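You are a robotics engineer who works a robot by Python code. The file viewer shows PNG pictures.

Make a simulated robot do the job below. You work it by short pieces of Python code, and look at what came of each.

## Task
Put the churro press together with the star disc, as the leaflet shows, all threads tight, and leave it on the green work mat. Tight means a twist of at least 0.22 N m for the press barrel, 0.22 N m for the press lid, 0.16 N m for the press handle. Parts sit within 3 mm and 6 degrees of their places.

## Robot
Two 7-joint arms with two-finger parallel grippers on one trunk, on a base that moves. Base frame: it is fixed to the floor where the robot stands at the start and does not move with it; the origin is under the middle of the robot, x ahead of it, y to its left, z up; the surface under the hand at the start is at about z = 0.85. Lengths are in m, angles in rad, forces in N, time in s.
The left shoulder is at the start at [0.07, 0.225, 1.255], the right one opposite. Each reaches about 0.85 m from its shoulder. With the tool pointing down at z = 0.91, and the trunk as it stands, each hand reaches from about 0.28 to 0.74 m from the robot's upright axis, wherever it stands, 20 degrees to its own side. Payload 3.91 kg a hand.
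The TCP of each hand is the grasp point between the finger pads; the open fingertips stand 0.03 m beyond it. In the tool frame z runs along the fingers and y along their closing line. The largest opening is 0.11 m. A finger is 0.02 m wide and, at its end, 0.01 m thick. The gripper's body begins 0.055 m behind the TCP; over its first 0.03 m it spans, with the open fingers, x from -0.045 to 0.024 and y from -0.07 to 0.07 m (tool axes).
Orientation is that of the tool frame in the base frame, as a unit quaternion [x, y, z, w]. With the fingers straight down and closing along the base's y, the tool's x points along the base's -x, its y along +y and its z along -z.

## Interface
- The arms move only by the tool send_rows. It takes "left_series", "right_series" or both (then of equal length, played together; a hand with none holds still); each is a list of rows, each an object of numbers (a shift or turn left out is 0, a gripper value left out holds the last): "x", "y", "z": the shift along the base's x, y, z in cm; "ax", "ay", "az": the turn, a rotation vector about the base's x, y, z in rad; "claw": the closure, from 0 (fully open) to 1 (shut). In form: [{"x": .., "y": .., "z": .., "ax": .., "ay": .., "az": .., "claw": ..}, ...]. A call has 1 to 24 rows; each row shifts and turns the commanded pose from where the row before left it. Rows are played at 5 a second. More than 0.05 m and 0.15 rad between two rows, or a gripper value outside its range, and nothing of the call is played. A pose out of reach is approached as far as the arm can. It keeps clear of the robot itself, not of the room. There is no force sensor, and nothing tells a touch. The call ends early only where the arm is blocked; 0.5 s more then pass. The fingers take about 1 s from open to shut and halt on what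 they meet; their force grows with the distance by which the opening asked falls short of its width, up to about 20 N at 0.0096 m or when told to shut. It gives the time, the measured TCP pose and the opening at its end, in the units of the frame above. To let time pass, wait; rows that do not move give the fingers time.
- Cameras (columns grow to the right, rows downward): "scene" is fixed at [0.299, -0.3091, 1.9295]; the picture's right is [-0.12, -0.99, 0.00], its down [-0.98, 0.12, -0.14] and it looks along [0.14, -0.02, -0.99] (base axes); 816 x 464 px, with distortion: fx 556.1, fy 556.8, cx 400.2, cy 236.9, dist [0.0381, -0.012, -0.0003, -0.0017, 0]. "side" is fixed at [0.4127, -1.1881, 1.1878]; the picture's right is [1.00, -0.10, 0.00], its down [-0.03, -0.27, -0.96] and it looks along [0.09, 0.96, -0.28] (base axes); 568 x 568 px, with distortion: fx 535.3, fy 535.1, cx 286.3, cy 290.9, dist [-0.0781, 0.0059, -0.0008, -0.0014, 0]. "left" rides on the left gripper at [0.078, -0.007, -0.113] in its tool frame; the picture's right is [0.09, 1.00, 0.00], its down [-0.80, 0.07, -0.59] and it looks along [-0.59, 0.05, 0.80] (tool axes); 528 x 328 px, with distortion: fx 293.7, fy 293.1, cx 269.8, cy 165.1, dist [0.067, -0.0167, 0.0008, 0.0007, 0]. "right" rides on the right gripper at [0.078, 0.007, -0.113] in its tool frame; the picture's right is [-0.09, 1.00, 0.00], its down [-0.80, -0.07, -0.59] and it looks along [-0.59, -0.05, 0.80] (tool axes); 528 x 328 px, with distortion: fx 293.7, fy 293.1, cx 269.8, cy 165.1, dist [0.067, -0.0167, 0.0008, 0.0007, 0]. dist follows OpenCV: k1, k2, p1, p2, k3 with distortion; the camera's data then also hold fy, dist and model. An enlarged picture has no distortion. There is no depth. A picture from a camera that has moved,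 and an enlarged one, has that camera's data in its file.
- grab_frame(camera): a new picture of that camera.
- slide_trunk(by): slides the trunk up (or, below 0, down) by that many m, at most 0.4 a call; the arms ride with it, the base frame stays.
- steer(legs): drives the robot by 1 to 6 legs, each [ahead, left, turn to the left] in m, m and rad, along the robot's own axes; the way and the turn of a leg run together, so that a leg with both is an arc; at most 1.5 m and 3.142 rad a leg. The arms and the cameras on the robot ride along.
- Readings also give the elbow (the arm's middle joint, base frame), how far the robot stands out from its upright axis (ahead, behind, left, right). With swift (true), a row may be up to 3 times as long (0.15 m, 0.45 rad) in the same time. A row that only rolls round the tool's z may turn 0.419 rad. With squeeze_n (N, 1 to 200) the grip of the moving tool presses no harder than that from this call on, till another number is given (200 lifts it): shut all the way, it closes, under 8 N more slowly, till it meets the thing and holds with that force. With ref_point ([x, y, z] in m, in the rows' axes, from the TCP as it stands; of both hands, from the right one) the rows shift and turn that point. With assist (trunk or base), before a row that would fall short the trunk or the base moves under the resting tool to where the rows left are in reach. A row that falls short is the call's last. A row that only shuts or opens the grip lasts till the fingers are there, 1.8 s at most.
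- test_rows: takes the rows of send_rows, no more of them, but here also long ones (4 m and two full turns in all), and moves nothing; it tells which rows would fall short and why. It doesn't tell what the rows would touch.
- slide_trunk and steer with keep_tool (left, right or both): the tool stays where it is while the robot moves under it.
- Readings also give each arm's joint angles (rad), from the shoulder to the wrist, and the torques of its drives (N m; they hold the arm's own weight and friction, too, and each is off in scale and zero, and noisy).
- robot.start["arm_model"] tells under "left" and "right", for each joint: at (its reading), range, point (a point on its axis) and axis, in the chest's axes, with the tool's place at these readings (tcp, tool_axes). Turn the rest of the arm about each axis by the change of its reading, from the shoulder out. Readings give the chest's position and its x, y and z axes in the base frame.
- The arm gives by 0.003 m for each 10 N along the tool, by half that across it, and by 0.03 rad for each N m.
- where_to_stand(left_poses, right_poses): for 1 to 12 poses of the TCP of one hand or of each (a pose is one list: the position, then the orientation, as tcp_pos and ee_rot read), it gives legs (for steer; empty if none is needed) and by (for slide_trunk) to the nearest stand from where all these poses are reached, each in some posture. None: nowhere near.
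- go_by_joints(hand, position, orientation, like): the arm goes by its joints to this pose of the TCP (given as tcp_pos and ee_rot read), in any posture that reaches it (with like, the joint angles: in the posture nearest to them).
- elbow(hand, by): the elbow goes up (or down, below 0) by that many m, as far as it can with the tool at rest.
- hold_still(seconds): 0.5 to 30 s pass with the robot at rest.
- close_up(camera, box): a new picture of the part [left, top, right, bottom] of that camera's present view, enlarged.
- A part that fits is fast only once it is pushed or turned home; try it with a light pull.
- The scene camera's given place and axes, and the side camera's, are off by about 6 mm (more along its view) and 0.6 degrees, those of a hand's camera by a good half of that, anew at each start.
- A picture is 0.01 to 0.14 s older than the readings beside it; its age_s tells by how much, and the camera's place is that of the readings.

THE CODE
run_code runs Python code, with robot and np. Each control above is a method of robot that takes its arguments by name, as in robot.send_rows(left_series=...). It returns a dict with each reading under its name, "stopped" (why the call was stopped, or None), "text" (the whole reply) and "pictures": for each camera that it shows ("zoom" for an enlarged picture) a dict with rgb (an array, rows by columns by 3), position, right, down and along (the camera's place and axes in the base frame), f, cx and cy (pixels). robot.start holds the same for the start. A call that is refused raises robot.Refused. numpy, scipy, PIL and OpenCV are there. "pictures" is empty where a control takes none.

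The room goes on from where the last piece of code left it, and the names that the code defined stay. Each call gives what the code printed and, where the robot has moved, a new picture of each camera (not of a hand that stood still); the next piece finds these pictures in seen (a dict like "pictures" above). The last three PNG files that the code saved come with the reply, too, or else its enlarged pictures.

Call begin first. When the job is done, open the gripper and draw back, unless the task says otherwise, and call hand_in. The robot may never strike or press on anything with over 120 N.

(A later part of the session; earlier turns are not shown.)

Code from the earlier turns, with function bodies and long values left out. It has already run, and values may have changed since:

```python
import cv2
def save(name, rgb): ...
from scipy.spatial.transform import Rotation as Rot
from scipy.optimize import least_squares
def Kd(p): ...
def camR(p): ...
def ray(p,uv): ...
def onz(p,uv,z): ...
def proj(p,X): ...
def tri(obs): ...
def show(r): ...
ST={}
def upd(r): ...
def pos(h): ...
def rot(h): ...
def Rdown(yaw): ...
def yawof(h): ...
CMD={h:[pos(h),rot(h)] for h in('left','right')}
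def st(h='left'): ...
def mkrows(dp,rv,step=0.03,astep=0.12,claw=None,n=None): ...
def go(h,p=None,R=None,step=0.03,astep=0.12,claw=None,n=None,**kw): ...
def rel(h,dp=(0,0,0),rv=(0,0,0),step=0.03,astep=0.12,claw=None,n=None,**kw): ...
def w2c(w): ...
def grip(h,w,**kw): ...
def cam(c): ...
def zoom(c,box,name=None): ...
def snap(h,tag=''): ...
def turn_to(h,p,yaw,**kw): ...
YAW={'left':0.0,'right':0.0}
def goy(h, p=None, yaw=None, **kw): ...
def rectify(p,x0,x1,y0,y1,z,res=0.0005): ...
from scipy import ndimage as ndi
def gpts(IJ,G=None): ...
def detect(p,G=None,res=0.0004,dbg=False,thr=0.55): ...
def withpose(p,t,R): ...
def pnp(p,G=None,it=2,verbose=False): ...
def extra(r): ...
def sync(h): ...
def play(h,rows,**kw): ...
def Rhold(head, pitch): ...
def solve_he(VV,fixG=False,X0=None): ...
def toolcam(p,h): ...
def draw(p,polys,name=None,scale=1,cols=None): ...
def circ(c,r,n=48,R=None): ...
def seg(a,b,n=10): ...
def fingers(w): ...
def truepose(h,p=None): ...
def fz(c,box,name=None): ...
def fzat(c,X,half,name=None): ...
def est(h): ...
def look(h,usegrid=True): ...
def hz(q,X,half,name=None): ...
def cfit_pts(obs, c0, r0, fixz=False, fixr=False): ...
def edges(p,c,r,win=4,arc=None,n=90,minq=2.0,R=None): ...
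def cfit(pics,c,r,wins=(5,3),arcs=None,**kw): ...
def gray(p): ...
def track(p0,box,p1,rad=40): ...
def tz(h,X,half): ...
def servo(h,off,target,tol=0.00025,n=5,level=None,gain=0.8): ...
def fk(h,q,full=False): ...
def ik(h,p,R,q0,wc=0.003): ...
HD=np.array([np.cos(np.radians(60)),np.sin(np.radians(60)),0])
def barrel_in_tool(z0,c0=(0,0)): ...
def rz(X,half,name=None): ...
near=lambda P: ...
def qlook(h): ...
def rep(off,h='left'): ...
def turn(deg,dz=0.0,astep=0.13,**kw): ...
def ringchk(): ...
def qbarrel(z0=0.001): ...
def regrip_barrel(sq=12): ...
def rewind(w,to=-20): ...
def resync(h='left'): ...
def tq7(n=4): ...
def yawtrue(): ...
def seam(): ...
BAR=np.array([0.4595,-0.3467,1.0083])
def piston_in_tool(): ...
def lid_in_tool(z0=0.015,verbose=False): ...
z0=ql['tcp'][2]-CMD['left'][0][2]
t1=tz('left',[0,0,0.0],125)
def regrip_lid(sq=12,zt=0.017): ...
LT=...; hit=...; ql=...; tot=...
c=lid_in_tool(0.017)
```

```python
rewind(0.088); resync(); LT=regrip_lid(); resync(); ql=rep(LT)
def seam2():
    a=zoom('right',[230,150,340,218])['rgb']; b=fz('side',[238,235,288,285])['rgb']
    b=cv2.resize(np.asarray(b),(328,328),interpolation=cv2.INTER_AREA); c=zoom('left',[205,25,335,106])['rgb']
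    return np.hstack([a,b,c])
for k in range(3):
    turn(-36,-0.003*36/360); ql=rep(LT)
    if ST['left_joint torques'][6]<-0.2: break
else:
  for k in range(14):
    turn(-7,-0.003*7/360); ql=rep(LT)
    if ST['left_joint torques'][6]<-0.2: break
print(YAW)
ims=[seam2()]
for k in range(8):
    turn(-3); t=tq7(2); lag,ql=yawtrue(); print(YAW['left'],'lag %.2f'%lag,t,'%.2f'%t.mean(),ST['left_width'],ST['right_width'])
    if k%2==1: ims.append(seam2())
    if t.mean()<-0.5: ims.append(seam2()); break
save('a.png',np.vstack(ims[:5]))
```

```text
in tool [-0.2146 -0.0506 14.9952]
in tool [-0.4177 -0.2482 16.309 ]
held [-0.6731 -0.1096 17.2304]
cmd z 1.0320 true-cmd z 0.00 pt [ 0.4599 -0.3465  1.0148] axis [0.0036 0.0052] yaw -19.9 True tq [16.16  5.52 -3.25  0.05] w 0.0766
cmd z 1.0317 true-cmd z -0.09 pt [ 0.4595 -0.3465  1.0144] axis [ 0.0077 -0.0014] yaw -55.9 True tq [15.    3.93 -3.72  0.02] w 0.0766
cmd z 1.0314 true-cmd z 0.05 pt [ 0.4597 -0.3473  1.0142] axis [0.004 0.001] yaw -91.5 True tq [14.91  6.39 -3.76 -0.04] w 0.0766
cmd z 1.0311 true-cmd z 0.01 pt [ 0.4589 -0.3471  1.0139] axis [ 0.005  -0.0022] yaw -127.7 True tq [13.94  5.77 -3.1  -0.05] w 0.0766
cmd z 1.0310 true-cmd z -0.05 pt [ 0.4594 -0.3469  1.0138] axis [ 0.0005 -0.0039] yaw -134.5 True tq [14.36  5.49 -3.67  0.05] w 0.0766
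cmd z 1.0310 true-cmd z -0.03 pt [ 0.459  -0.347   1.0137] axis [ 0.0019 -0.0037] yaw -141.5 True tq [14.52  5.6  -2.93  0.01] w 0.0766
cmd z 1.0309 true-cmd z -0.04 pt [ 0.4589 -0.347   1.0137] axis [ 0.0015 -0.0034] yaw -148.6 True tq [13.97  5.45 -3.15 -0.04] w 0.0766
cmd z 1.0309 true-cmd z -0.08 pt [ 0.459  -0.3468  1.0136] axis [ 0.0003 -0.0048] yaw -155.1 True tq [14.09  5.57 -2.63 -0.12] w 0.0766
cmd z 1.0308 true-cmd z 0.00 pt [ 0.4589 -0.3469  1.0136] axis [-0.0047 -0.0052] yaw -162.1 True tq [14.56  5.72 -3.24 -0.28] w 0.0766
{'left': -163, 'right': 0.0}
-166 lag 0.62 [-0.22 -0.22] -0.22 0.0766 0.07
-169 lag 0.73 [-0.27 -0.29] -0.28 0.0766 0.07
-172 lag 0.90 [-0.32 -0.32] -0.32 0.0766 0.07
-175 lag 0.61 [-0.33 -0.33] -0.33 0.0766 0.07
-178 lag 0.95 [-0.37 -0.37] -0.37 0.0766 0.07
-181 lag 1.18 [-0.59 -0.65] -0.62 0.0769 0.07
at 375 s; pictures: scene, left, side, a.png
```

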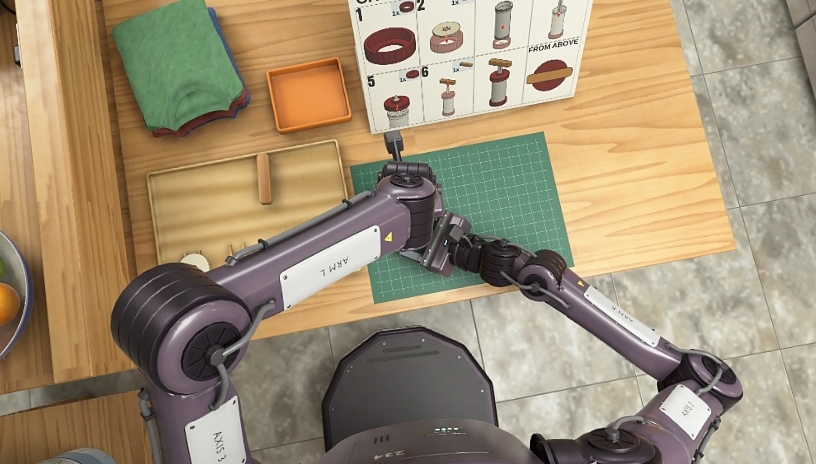

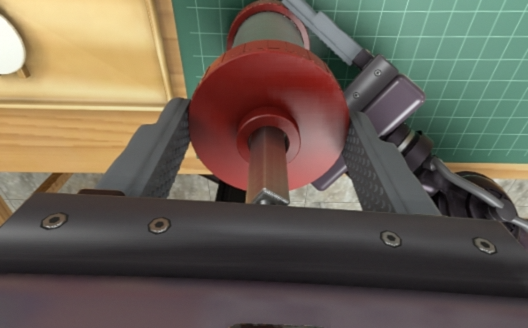

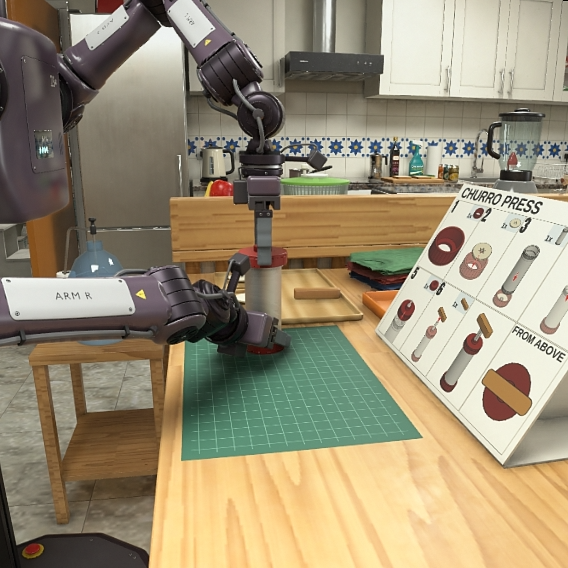

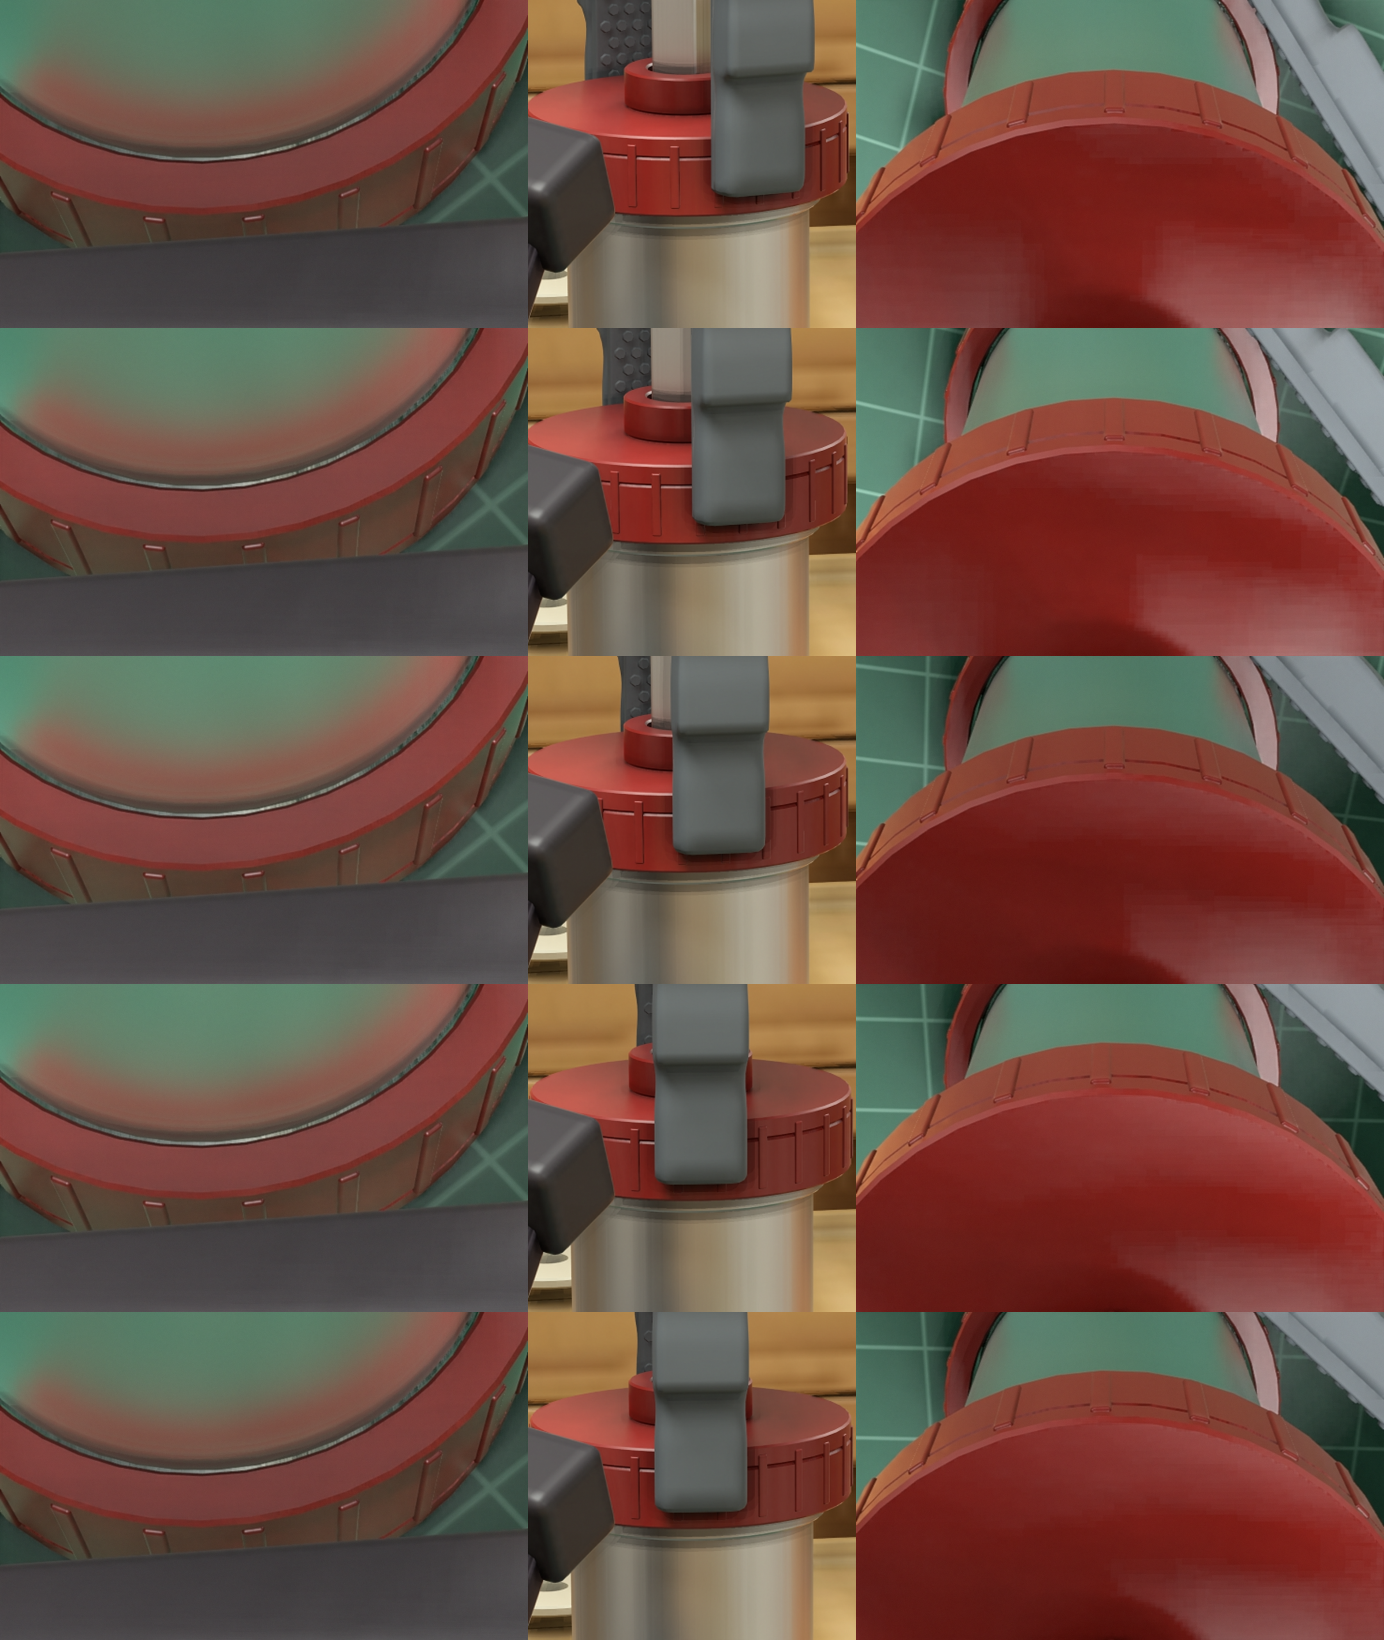

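```python
turn(1.2); print(tq7(1)); grip('left',0.09); resync()
rel('left',[0,0,0.085],step=0.015); turn(-120-YAW['left'],astep=0.25); resync()
ql=look('left'); p1=hz(ql,[BAR[0],BAR[1],1.065],50,'a.png'); s2=fzat('side',BAR+[0,0,0.04],47,'b.png')
goy('left',[0.50,-0.22,1.12]); goy('left',[0.582,-0.095,1.02],-90,claw=w2c(0.06)); goy('left',[0.582,-0.095,0.97]); st()
q1=look('left',False); l1=hz(q1,[0.585,-0.085,0.87],110,'c.png'); s1=fzat('side',[0.585,-0.085,0.875],47)
```

```text
[-0.37]
grid (82, 82) true-est [-0.1946  0.0105  0.4944] rot [-0.6226 -0.7419 -0.1476]
left pos [ 0.5824 -0.0951  0.9682] yaw -89.8 z [-0.0014 -0.0014 -1.    ] w 0.06 | cmd-meas mm [-0.4  0.1  1.8] rot [-0.0011 -0.0019 -0.0028]
   q [ 1.908  0.483 -2.248  1.33  -1.127  0.405  0.838] tq [19.46  1.44  6.16 -3.15 -0.18 -0.06  0.14] stopped None t 384.6
at 385 s; pictures: scene, left, side, a.png, b.png, c.png
```

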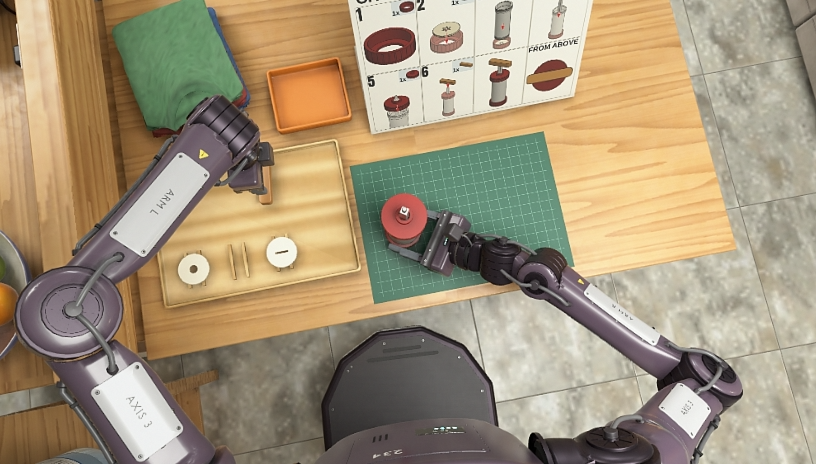

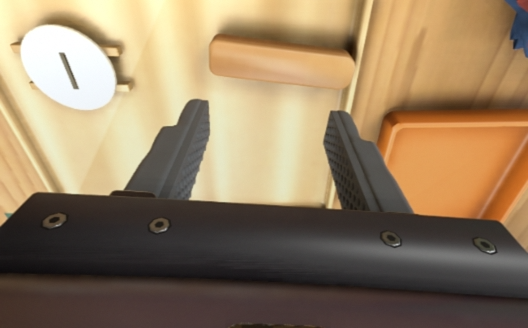

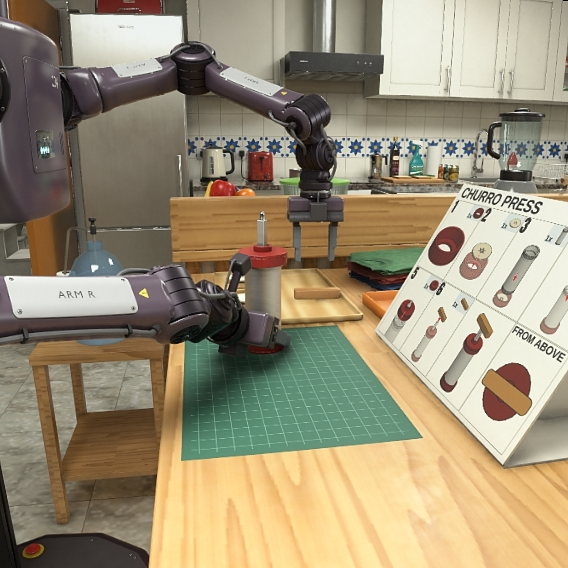

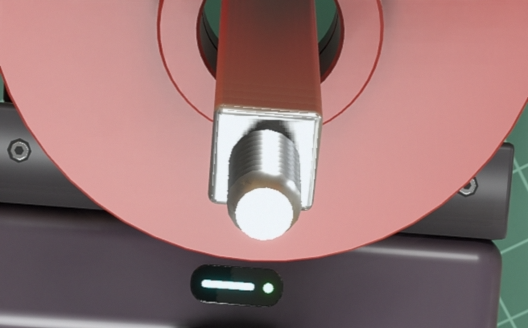

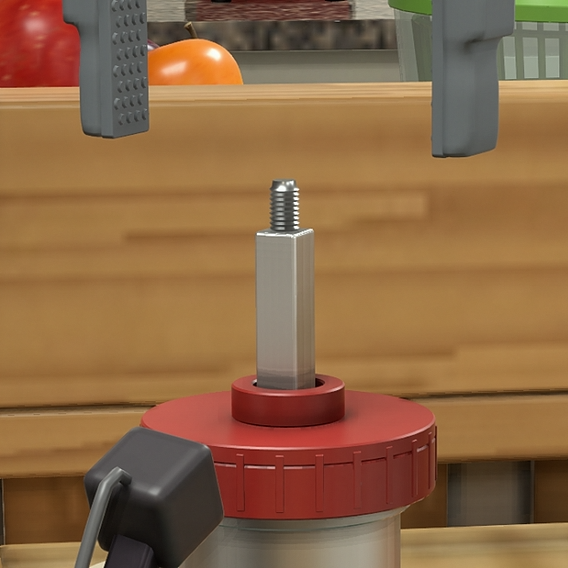

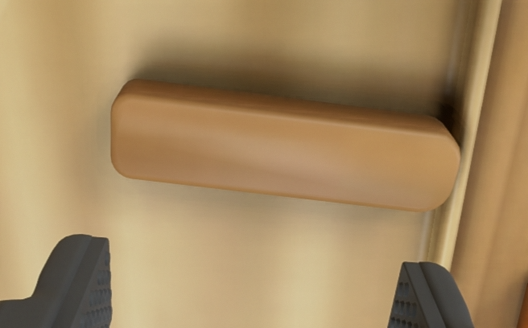

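```python
STUD=tri([(p1,(264.5,213)),(s2,(285,181))]); print(STUD)
goy('left',[0.575,-0.088,0.96],3,claw=w2c(0.05)); st()
q2=look('left',False); l2=hz(q2,[0.585,-0.085,0.87],120,'a.png'); s1=fzat('side',[0.585,-0.085,0.875],47,'b.png')
```

```text
[ 0.4593 -0.3465  1.076 ]
left pos [ 0.5735 -0.0882  0.9607] yaw 3.3 z [ 0.0019  0.0021 -1.    ] w 0.0496 | cmd-meas mm [ 1.5  0.2 -0.7] rot [-0.0014 -0.0005 -0.0056]
   q [ 1.758  0.574 -1.998  1.307 -1.292  0.229  2.36 ] tq [18.11  1.04  5.8  -1.96 -0.42  0.11  0.04] stopped None t 387.5
at 387 s; pictures: scene, left, side, a.png, b.png
```

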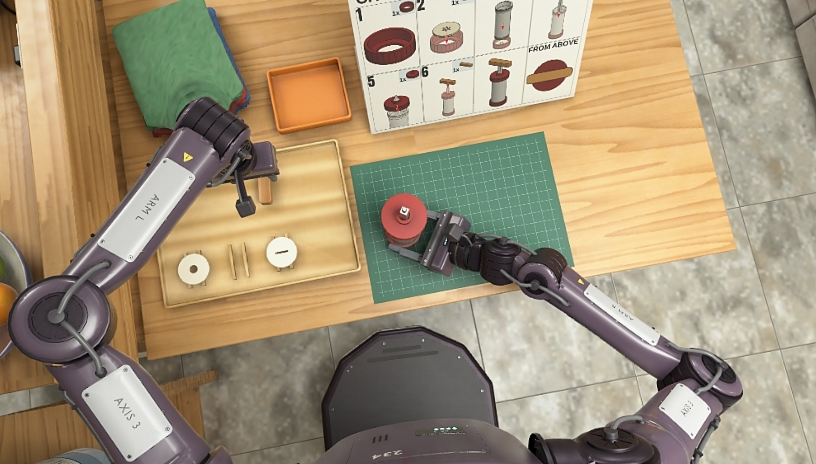

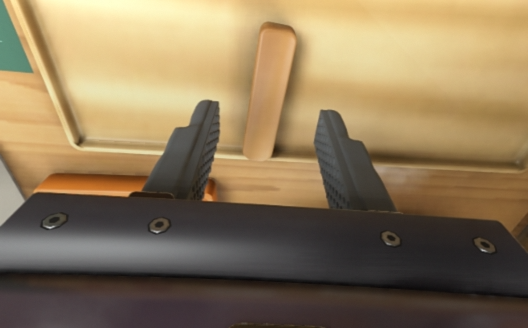

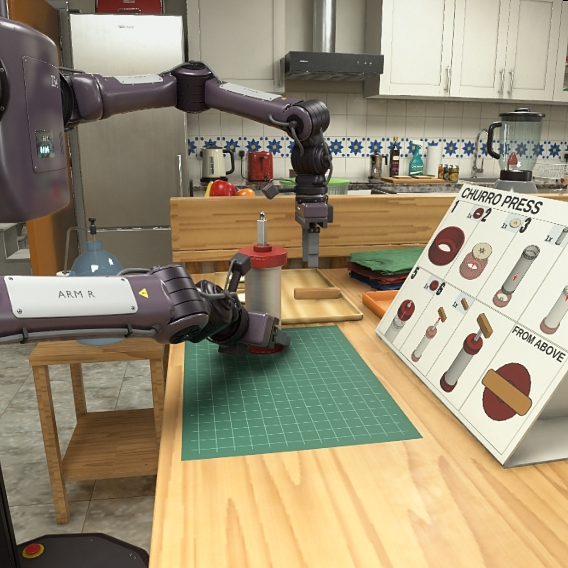

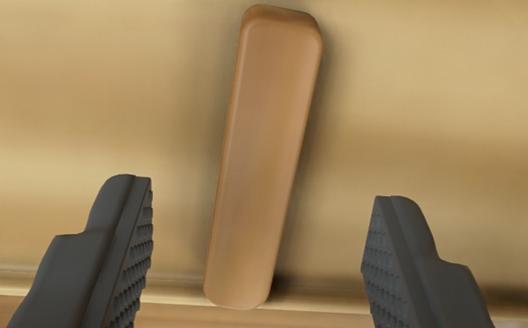

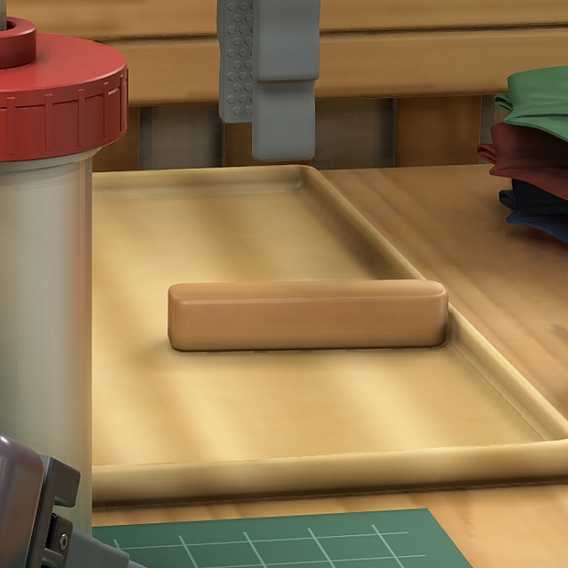

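```python
from scipy.spatial import ConvexHull
def hmodel(L,W,H,rc=0.007,re=0.002):
    P=[]
    for sx,sy,a0 in((1,1,0),(-1,1,90),(-1,-1,180),(1,-1,270)):
        for a in np.radians(a0+np.linspace(0,90,7)):
            for b in np.radians(np.linspace(0,90,4)):
                r=rc-re+re*np.cos(b)
                for sz in(-1,1): P.append([sx*(L/2-rc)+r*np.cos(a),sy*(W/2-rc)+r*np.sin(a),sz*(H/2-re+re*np.sin(b))])
    return np.array(P)
def hull(p,P):
    uv=proj(p,P); return ConvexHull(uv)
def sdist(hl,pts): return (np.array(pts)@hl.equations[:,:2].T+hl.equations[:,2]).max(1)
def hull_samples(hl,step=8):
    V=hl.points[hl.vertices]; V=np.vstack([V,V[:1]]); s=np.r_[0,np.cumsum(np.linalg.norm(np.diff(V,axis=0),axis=1))]
    t=np.arange(0,s[-1],step); C=np.c_[np.interp(t,s,V[:,0]),np.interp(t,s,V[:,1])]
    k=(C@hl.equations[:,:2].T+hl.equations[:,2]).argmax(1); return C,hl.equations[k,:2]
def sil_edges(p,hl,win,minq=2.5,step=8):
    C,N=hull_samples(hl,step); T=np.c_[-N[:,1],N[:,0]]
    im=ndi.gaussian_filter(np.asarray(p['rgb']).astype(float),(0.7,0.7,0)); H,W=im.shape[:2]; s=np.arange(-win-1,win+1.01,0.25); out=[]
    for k in range(len(C)):
        pts=C[k]+s[:,None]*N[k]
        if pts.min()<2 or pts[:,0].max()>W-3 or pts[:,1].max()>H-3: continue
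        v=np.mean([np.stack([ndi.map_coordinates(im[...,j],[pts[:,1]+t*T[k,1],pts[:,0]+t*T[k,0]],order=1) for j in range(3)],1) for t in(-1,0,1)],0)
        g=np.linalg.norm(v[8:]-v[:-8],axis=1)/2; i=g.argmax()
        if 0<i<len(g)-1 and g[i]>minq: out.append(C[k]+s[i+4]*N[k])
    return np.array(out).reshape(-1,2)
def drawh(p,hl,name=None,scale=2):
    im=cv2.resize(np.asarray(p['rgb']).astype(np.uint8),None,fx=scale,fy=scale,interpolation=cv2.INTER_CUBIC)
    for a in hull_samples(hl,6)[0]:
        cv2.circle(im,tuple(np.round(((a+0.5)*scale-0.5)*16).astype(int)),12,(0,0,255),-1,cv2.LINE_AA,4)
    if name: save(name,im)
    return im
def hpts(x,k):
    c=np.array([x[0],x[1],0.854+x[5]/2])
    if k==0: c=c+[x[8],x[9],0]
    if k==2: c=c+[x[10],0,0]
    return c+Rot.from_euler('z',x[2]).apply(hmodel(x[3],x[4],x[5],x[6],x[7]))
pics=[l1,l2,s1]
obs=[np.array([(111,130),(112,160),(200,186),(350,203),(420,211),(461,160),(430,116),(300,99),(150,80)]),
     np.array([(265,5),(300,11),(322,50),(300,165),(275,275),(236,310),(204,280),(220,165),(238,45)]),
     np.array([(168,320),(448,315),(200,283),(420,280),(200,351),(420,347)])]
x=np.array([0.585,-0.087,0.03,0.095,0.022,0.022,0.007,0.002,0,0,0])
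for it in range(3):
    f=lambda x:np.r_[np.concatenate([sdist(hull(p,hpts(x,k)),o) for k,(p,o) in enumerate(zip(pics,obs))]),x[8:]*500,(x[6]-0.007)*300,(x[7]-0.002)*600]
    s=least_squares(f,x,x_scale=0.001,loss='soft_l1',f_scale=0.7); x=s.x; print(x*1e3,np.median(np.abs(s.fun)))
    obs=[sil_edges(p,hull(p,hpts(x,k)),3) for k,p in enumerate(pics)]
HX=x.copy()
save('a.png',np.vstack([drawh(p,hull(p,hpts(x,k))) for k,p in enumerate(pics[:2])])); drawh(s1,hull(s1,hpts(x,2)),'b.png');
```

```text
[591.3395 -87.0247 -32.3101 100.8138  24.2691  19.8895   7.3008   2.8258  -0.1999   0.2413   0.6181] 0.3332029753246104
[590.7627 -87.357  -34.2679  99.9026  23.597   20.0988   6.4895   1.6761  -0.1548   0.6151   1.0093] 0.4369099633973974
[590.6952 -87.3186 -34.8419  99.5294  23.4292  20.0189   6.2383   1.3871  -0.2853   0.5613   0.9892] 0.48059726940795144
at 387 s; pictures: a.png, b.png
```

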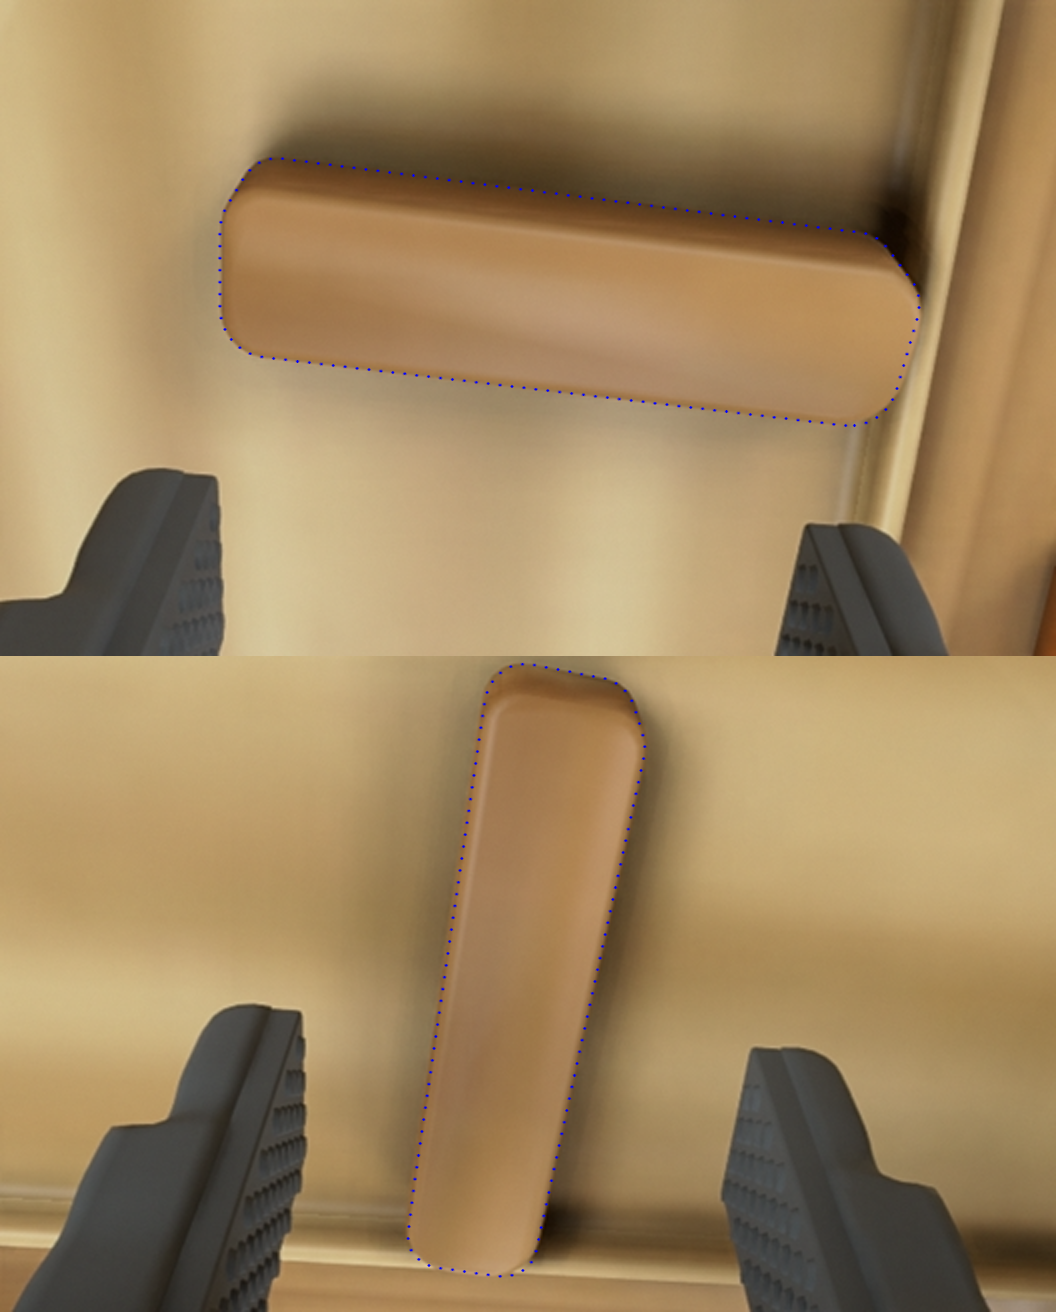

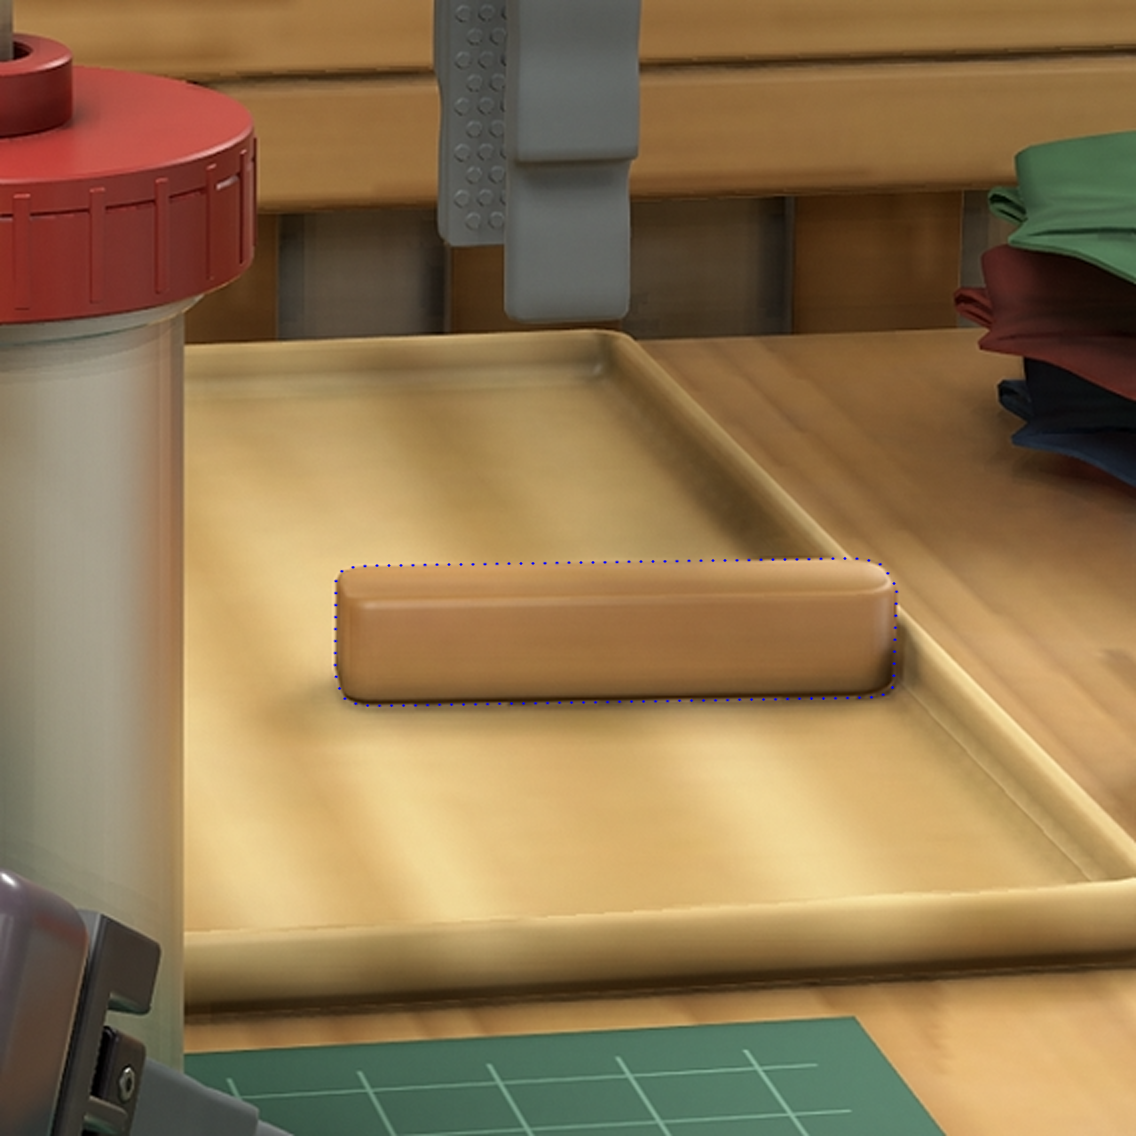

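```python
HM=hmodel(0.0998,0.0238,0.020,0.0065,0.0017)
def handle_in_tool(x0=(0,0,0.024,0),name=None,wins=(8,3,2),fixz=True):
    t1=tz('left',[0.005,0,0.02],150); x=np.array(x0,float)
    pts=lambda x:x[:3]+Rot.from_euler('z',x[3]).apply(HM)
    for w in wins:
        o=sil_edges(t1,hull(t1,pts(x)),w,step=5)
        X=onz(t1,o,x[2]-0.008); o=o[(X[:,0]>0.014)]
        f=lambda y:np.r_[sdist(hull(t1,pts(y)),o),(y[2]-x0[2])*(1e4 if fixz else 1e2)]
        s=least_squares(f,x,x_scale=0.001,loss='cauchy',f_scale=0.7); x=s.x
    if name: drawh(t1,hull(t1,pts(x)),name)
    print('handle in tool',x*1e3,len(o),np.median(np.abs(s.fun))); return x
goy('left',[0.5907,-0.0873,0.92],-2.3,claw=w2c(0.04),step=0.02); goy('left',[0.5907,-0.0873,0.8885],step=0.01); st()
hx=handle_in_tool(name='a.png'); s1=fzat('side',[0.59,-0.087,0.885],47,'b.png')
```

```text
left pos [ 0.5897 -0.0866  0.8874] yaw -2.3 z [ 0.006   0.0019 -1.    ] w 0.04 | cmd-meas mm [ 1.  -0.7  1.1] rot [-0.0015  0.0035 -0.0001]
   q [ 1.606  0.483 -2.049  1.129 -1.154  0.213  2.217] tq [19.56  1.93  5.16 -1.73 -0.32 -0.01  0.09] stopped None t 389.6
handle in tool [ -0.4806   1.094   24.0116 -19.1196] 52 0.2639554072659962
at 390 s; pictures: scene, left, side, a.png, b.png
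```

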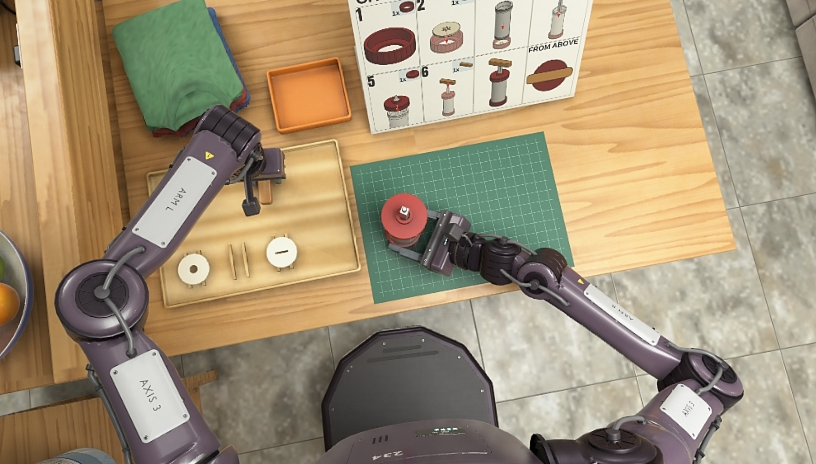

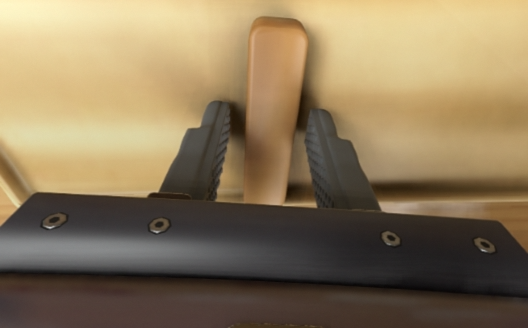

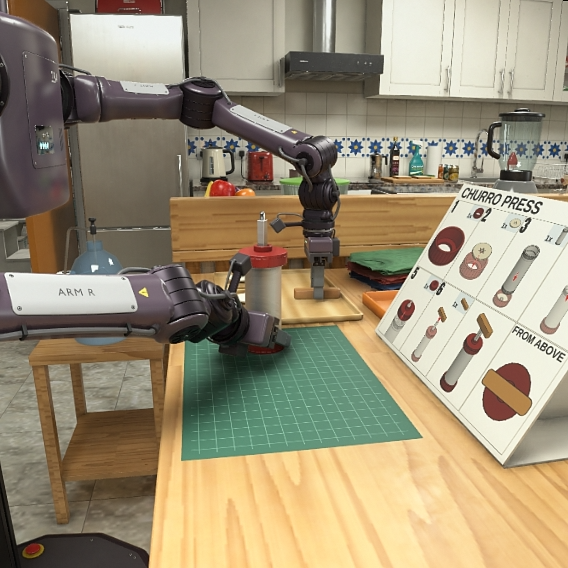

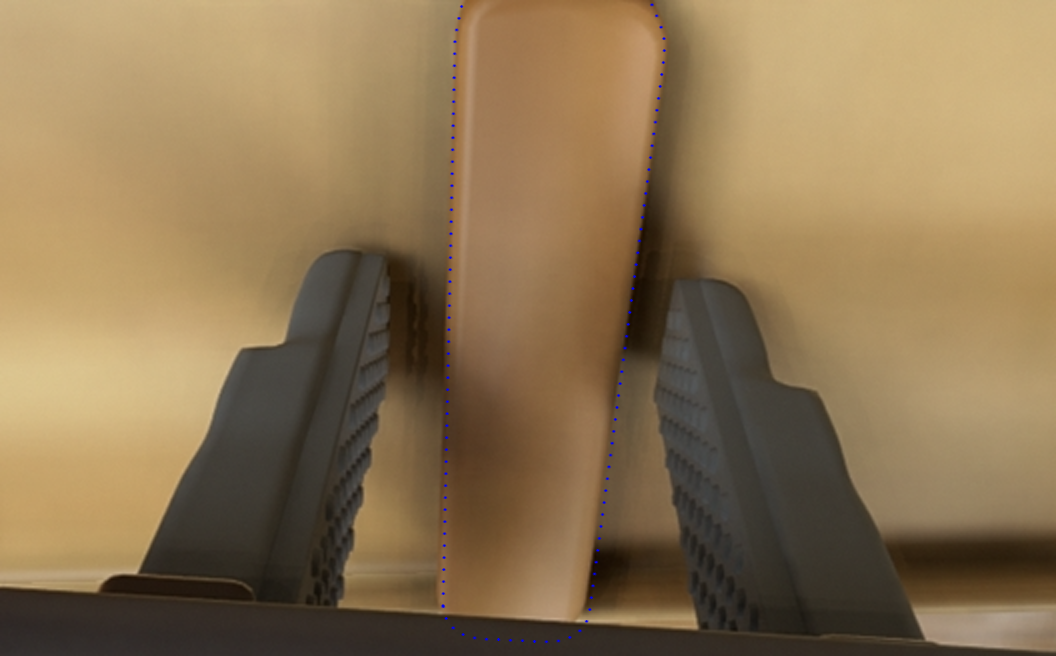

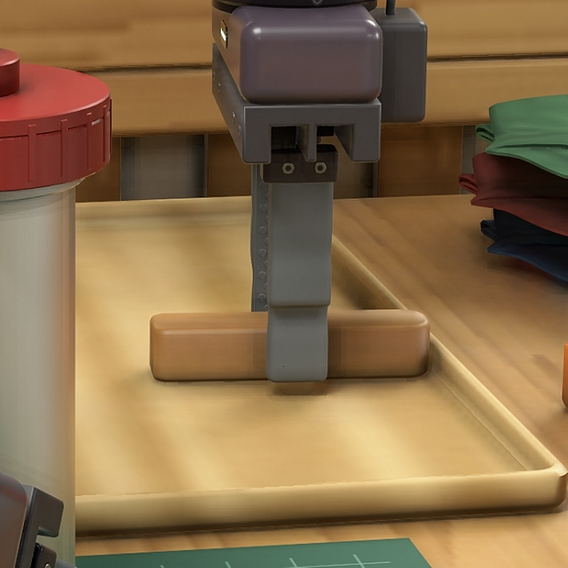

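```python
def handle_in_tool(x0=(0,0,0.024,0),name=None,wins=(8,3,2),fixz=True):
    t1=tz('left',[0.024,0,0.02],110); x=np.array(x0,float)
    pts=lambda x:x[:3]+Rot.from_euler('z',x[3]).apply(HM)
    for w in wins:
        o=sil_edges(t1,hull(t1,pts(x)),w,step=5)
        X=onz(t1,o,x[2]-0.008); o=o[(X[:,0]>0.02)]
        f=lambda y:np.r_[sdist(hull(t1,pts(y)),o),(y[2]-x0[2])*(1e4 if fixz else 1e2),(y[3])*20]
        s=least_squares(f,x,x_scale=0.001,loss='cauchy',f_scale=0.7); x=s.x
    if name: drawh(t1,hull(t1,pts(x)),name)
    print('handle in tool',x*1e3,len(o),np.median(np.abs(s.fun))); return x
hx=handle_in_tool()
rel('left',rot('left').apply([hx[0],hx[1]*0.8,0]),[0,0,0.005]); YAW['left']+=0.29; hx=handle_in_tool()
grip('left',0.029); grip('left',0.0,squeeze_n=7.5); grip('left',0.0,squeeze_n=200); st()
rel('left',[-0.001,0,0.008],n=2); rel('left',[0,0,0.04],step=0.015); st()
hx=handle_in_tool(name='a.png'); s1=fzat('side',[0.59,-0.087,0.92],47,'b.png')
```

```text
handle in tool [ -0.3048   1.2192  23.9948 -21.4237] 78 0.4976897185883473
handle in tool [  0.7826   0.3732  23.9912 -16.8675] 74 0.34897189436332837
left pos [ 0.5911 -0.0859  0.8885] yaw -1.7 z [ 0.0021  0.004  -1.    ] w 0.0236 | cmd-meas mm [-0.0565 -0.4376  0.0039] rot [-0.0035 -0.0005 -0.0051]
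   q [ 1.604  0.482 -2.047  1.122 -1.159  0.216  2.217] tq [19.3   1.38  5.09 -1.54 -0.38  0.09  0.05] stopped None t 392.8
left pos [ 0.5901 -0.0849  0.937 ] yaw -1.7 z [ 0.0021  0.004  -1.    ] w 0.0235 | cmd-meas mm [-0.0565 -1.4376 -0.4961] rot [-0.0035 -0.0005 -0.0051]
   q [ 1.688  0.522 -2.009  1.189 -1.25   0.229  2.22 ] tq [19.52  1.05  5.67 -1.86 -0.39  0.08 -0.06] stopped None t 394.6
handle in tool [ 1.2574 -0.1046 23.2833  3.3074] 73 0.2326762261023987
at 395 s; pictures: scene, left, side, a.png, b.png
```

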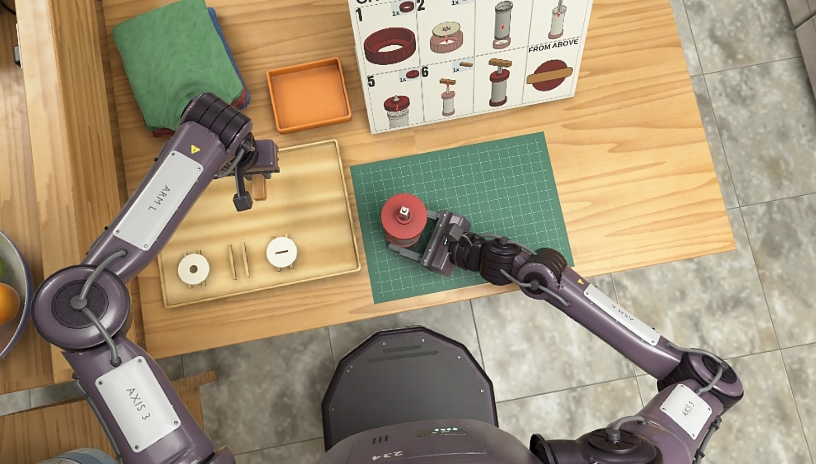

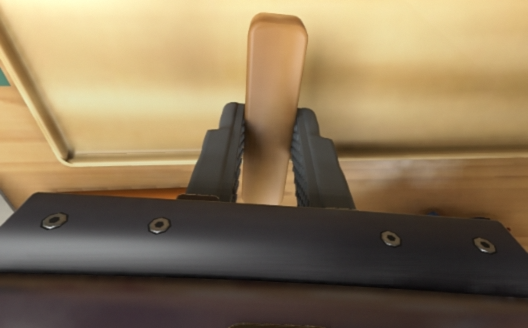

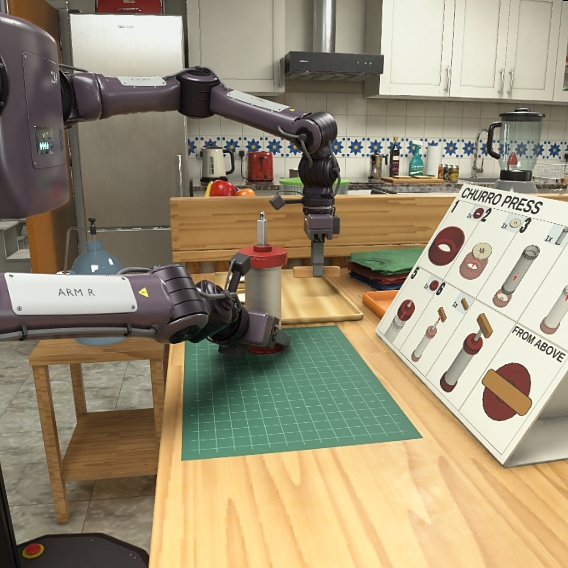

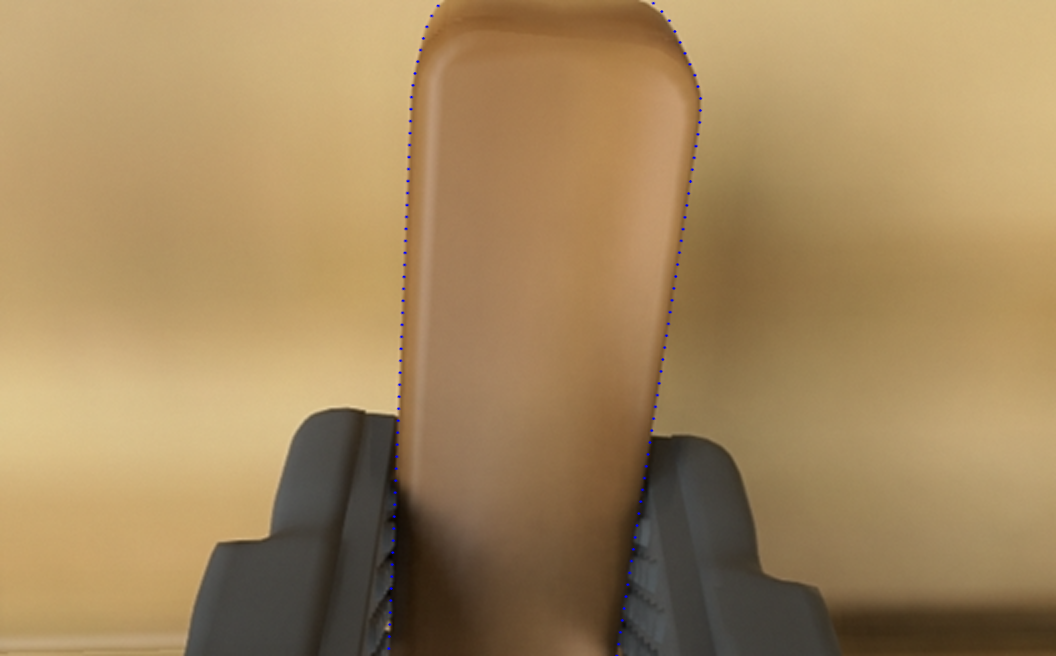

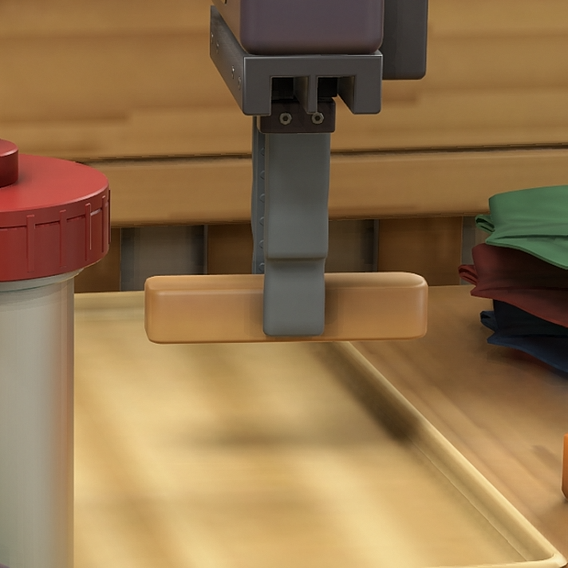

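```python
goy('left',[0.56,-0.12,1.10],step=0.03); goy('left',[0.52,-0.27,1.19],-10,step=0.03)
print(robot.test_rows(left_series=mkrows(np.zeros(3),np.array([-0.7,0,0])))['text'])
rel('left',rv=[-0.7,0,0]); st()
pt,RT=est('left'); s1=fzat('side',pt+RT.apply([0,0,0.03]),47)
PT=pt+RT.apply(HM+[0.0012,0,0.024]); drawh(s1,hull(s1,PT),'b.png');
```

```text
every row is in reach
left pos [ 0.5194 -0.2689  1.1888] yaw -12.5 z [ 0.0028 -0.6386 -0.7696] w 0.0235 | cmd-meas mm [ 0.6 -1.1  1.2] rot [-0.0073 -0.0032 -0.0043]
   q [ 2.11   0.728 -1.885  1.698 -0.843  0.719  2.712] tq [15.87  0.26  6.95 -3.64  0.45  0.18  0.08] stopped None t 400.7
at 401 s; pictures: scene, left, side, b.png
```

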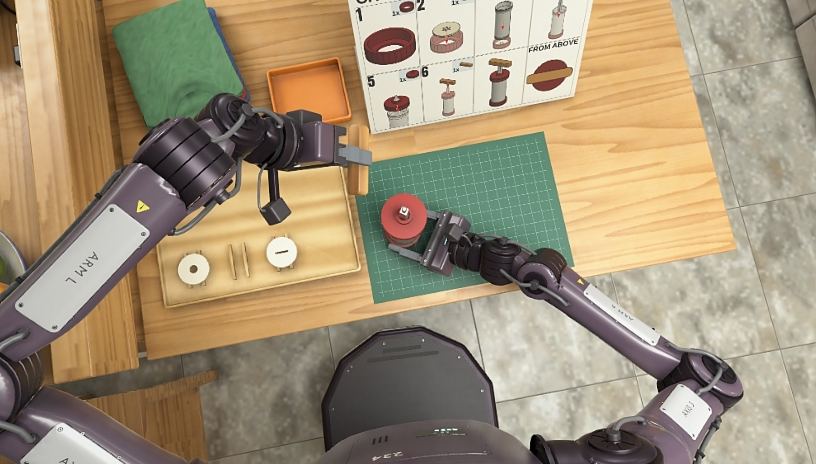

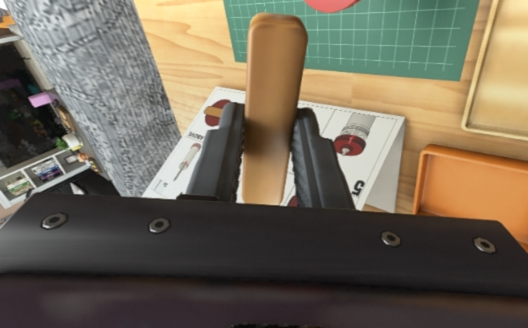

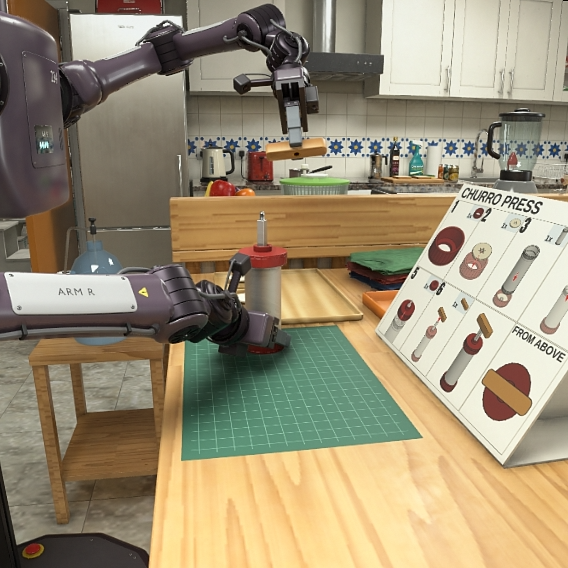

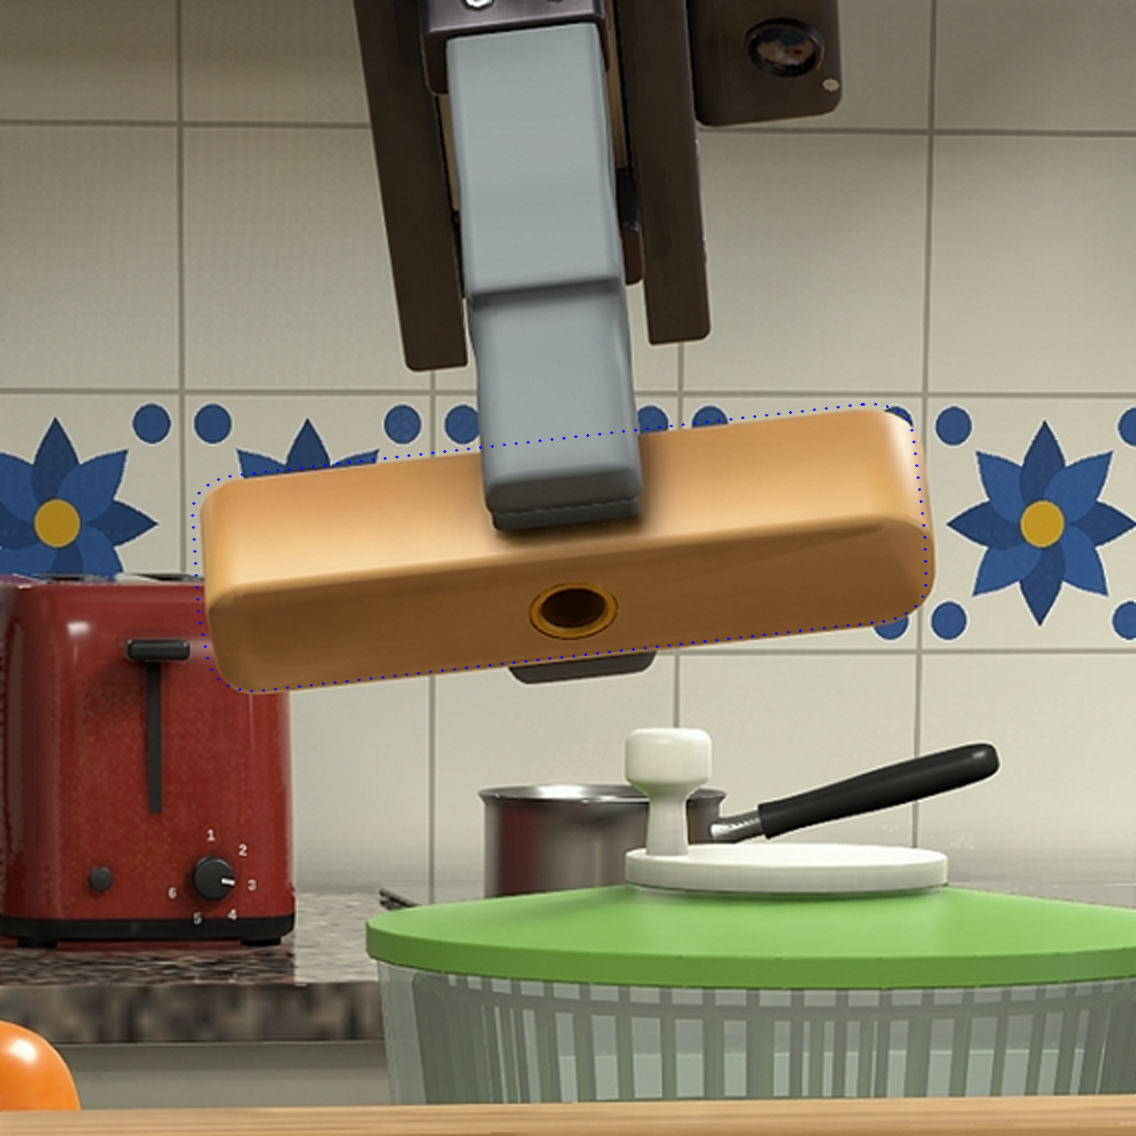

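```python
rel('left',rv=[0.7,0,0]); goy('left',[0.50,-0.22,1.17])
grip('right',0.095); CMD['right'][0]=pos('right')
rel('right',-0.02*HD+[0,0,0.004],step=0.01); rel('right',-0.06*HD+[0,0,0.03],step=0.015)
RH2=Rhold(60,4); RP=np.array([STUD[0],STUD[1],1.039])-0.012*HD
rows=mkrows(RP-0.07*HD-CMD['right'][0],(RH2*CMD['right'][1].inv()).as_rotvec(),0.02,0.1); print(robot.test_rows(right_series=rows)['text'])
go('right',RP-0.07*HD,RH2,step=0.02,astep=0.1,claw=w2c(0.035)); st('right')
qr=look('right'); print(qr['tcp'],(qr['R']*RH2.inv()).as_rotvec())
draw(qr,[[STUD],circ([STUD[0],STUD[1],1.0226],0.015)],'a.png',2); s1=fzat('side',[0.44,-0.38,1.03],80,'b.png')
```

```text
every row is in reach
right pos [ 0.4195 -0.4186  1.0391] yaw -119.9 z [ 0.4977  0.8642 -0.0742] w 0.035 | cmd-meas mm [-1.2264  1.0823 -0.1   ] rot [ 0.0045 -0.0012 -0.0011]
   q [-0.035  1.285 -0.616  2.241  0.049  0.279 -2.255] tq [ 7.34  7.28  5.51  4.9   1.48  0.67 -0.03] stopped None t 409.0
[ 0.4189 -0.4181  1.0391] [-0.0022  0.0006  0.0006]
at 409 s; pictures: scene, right, left, side, a.png, b.png
```

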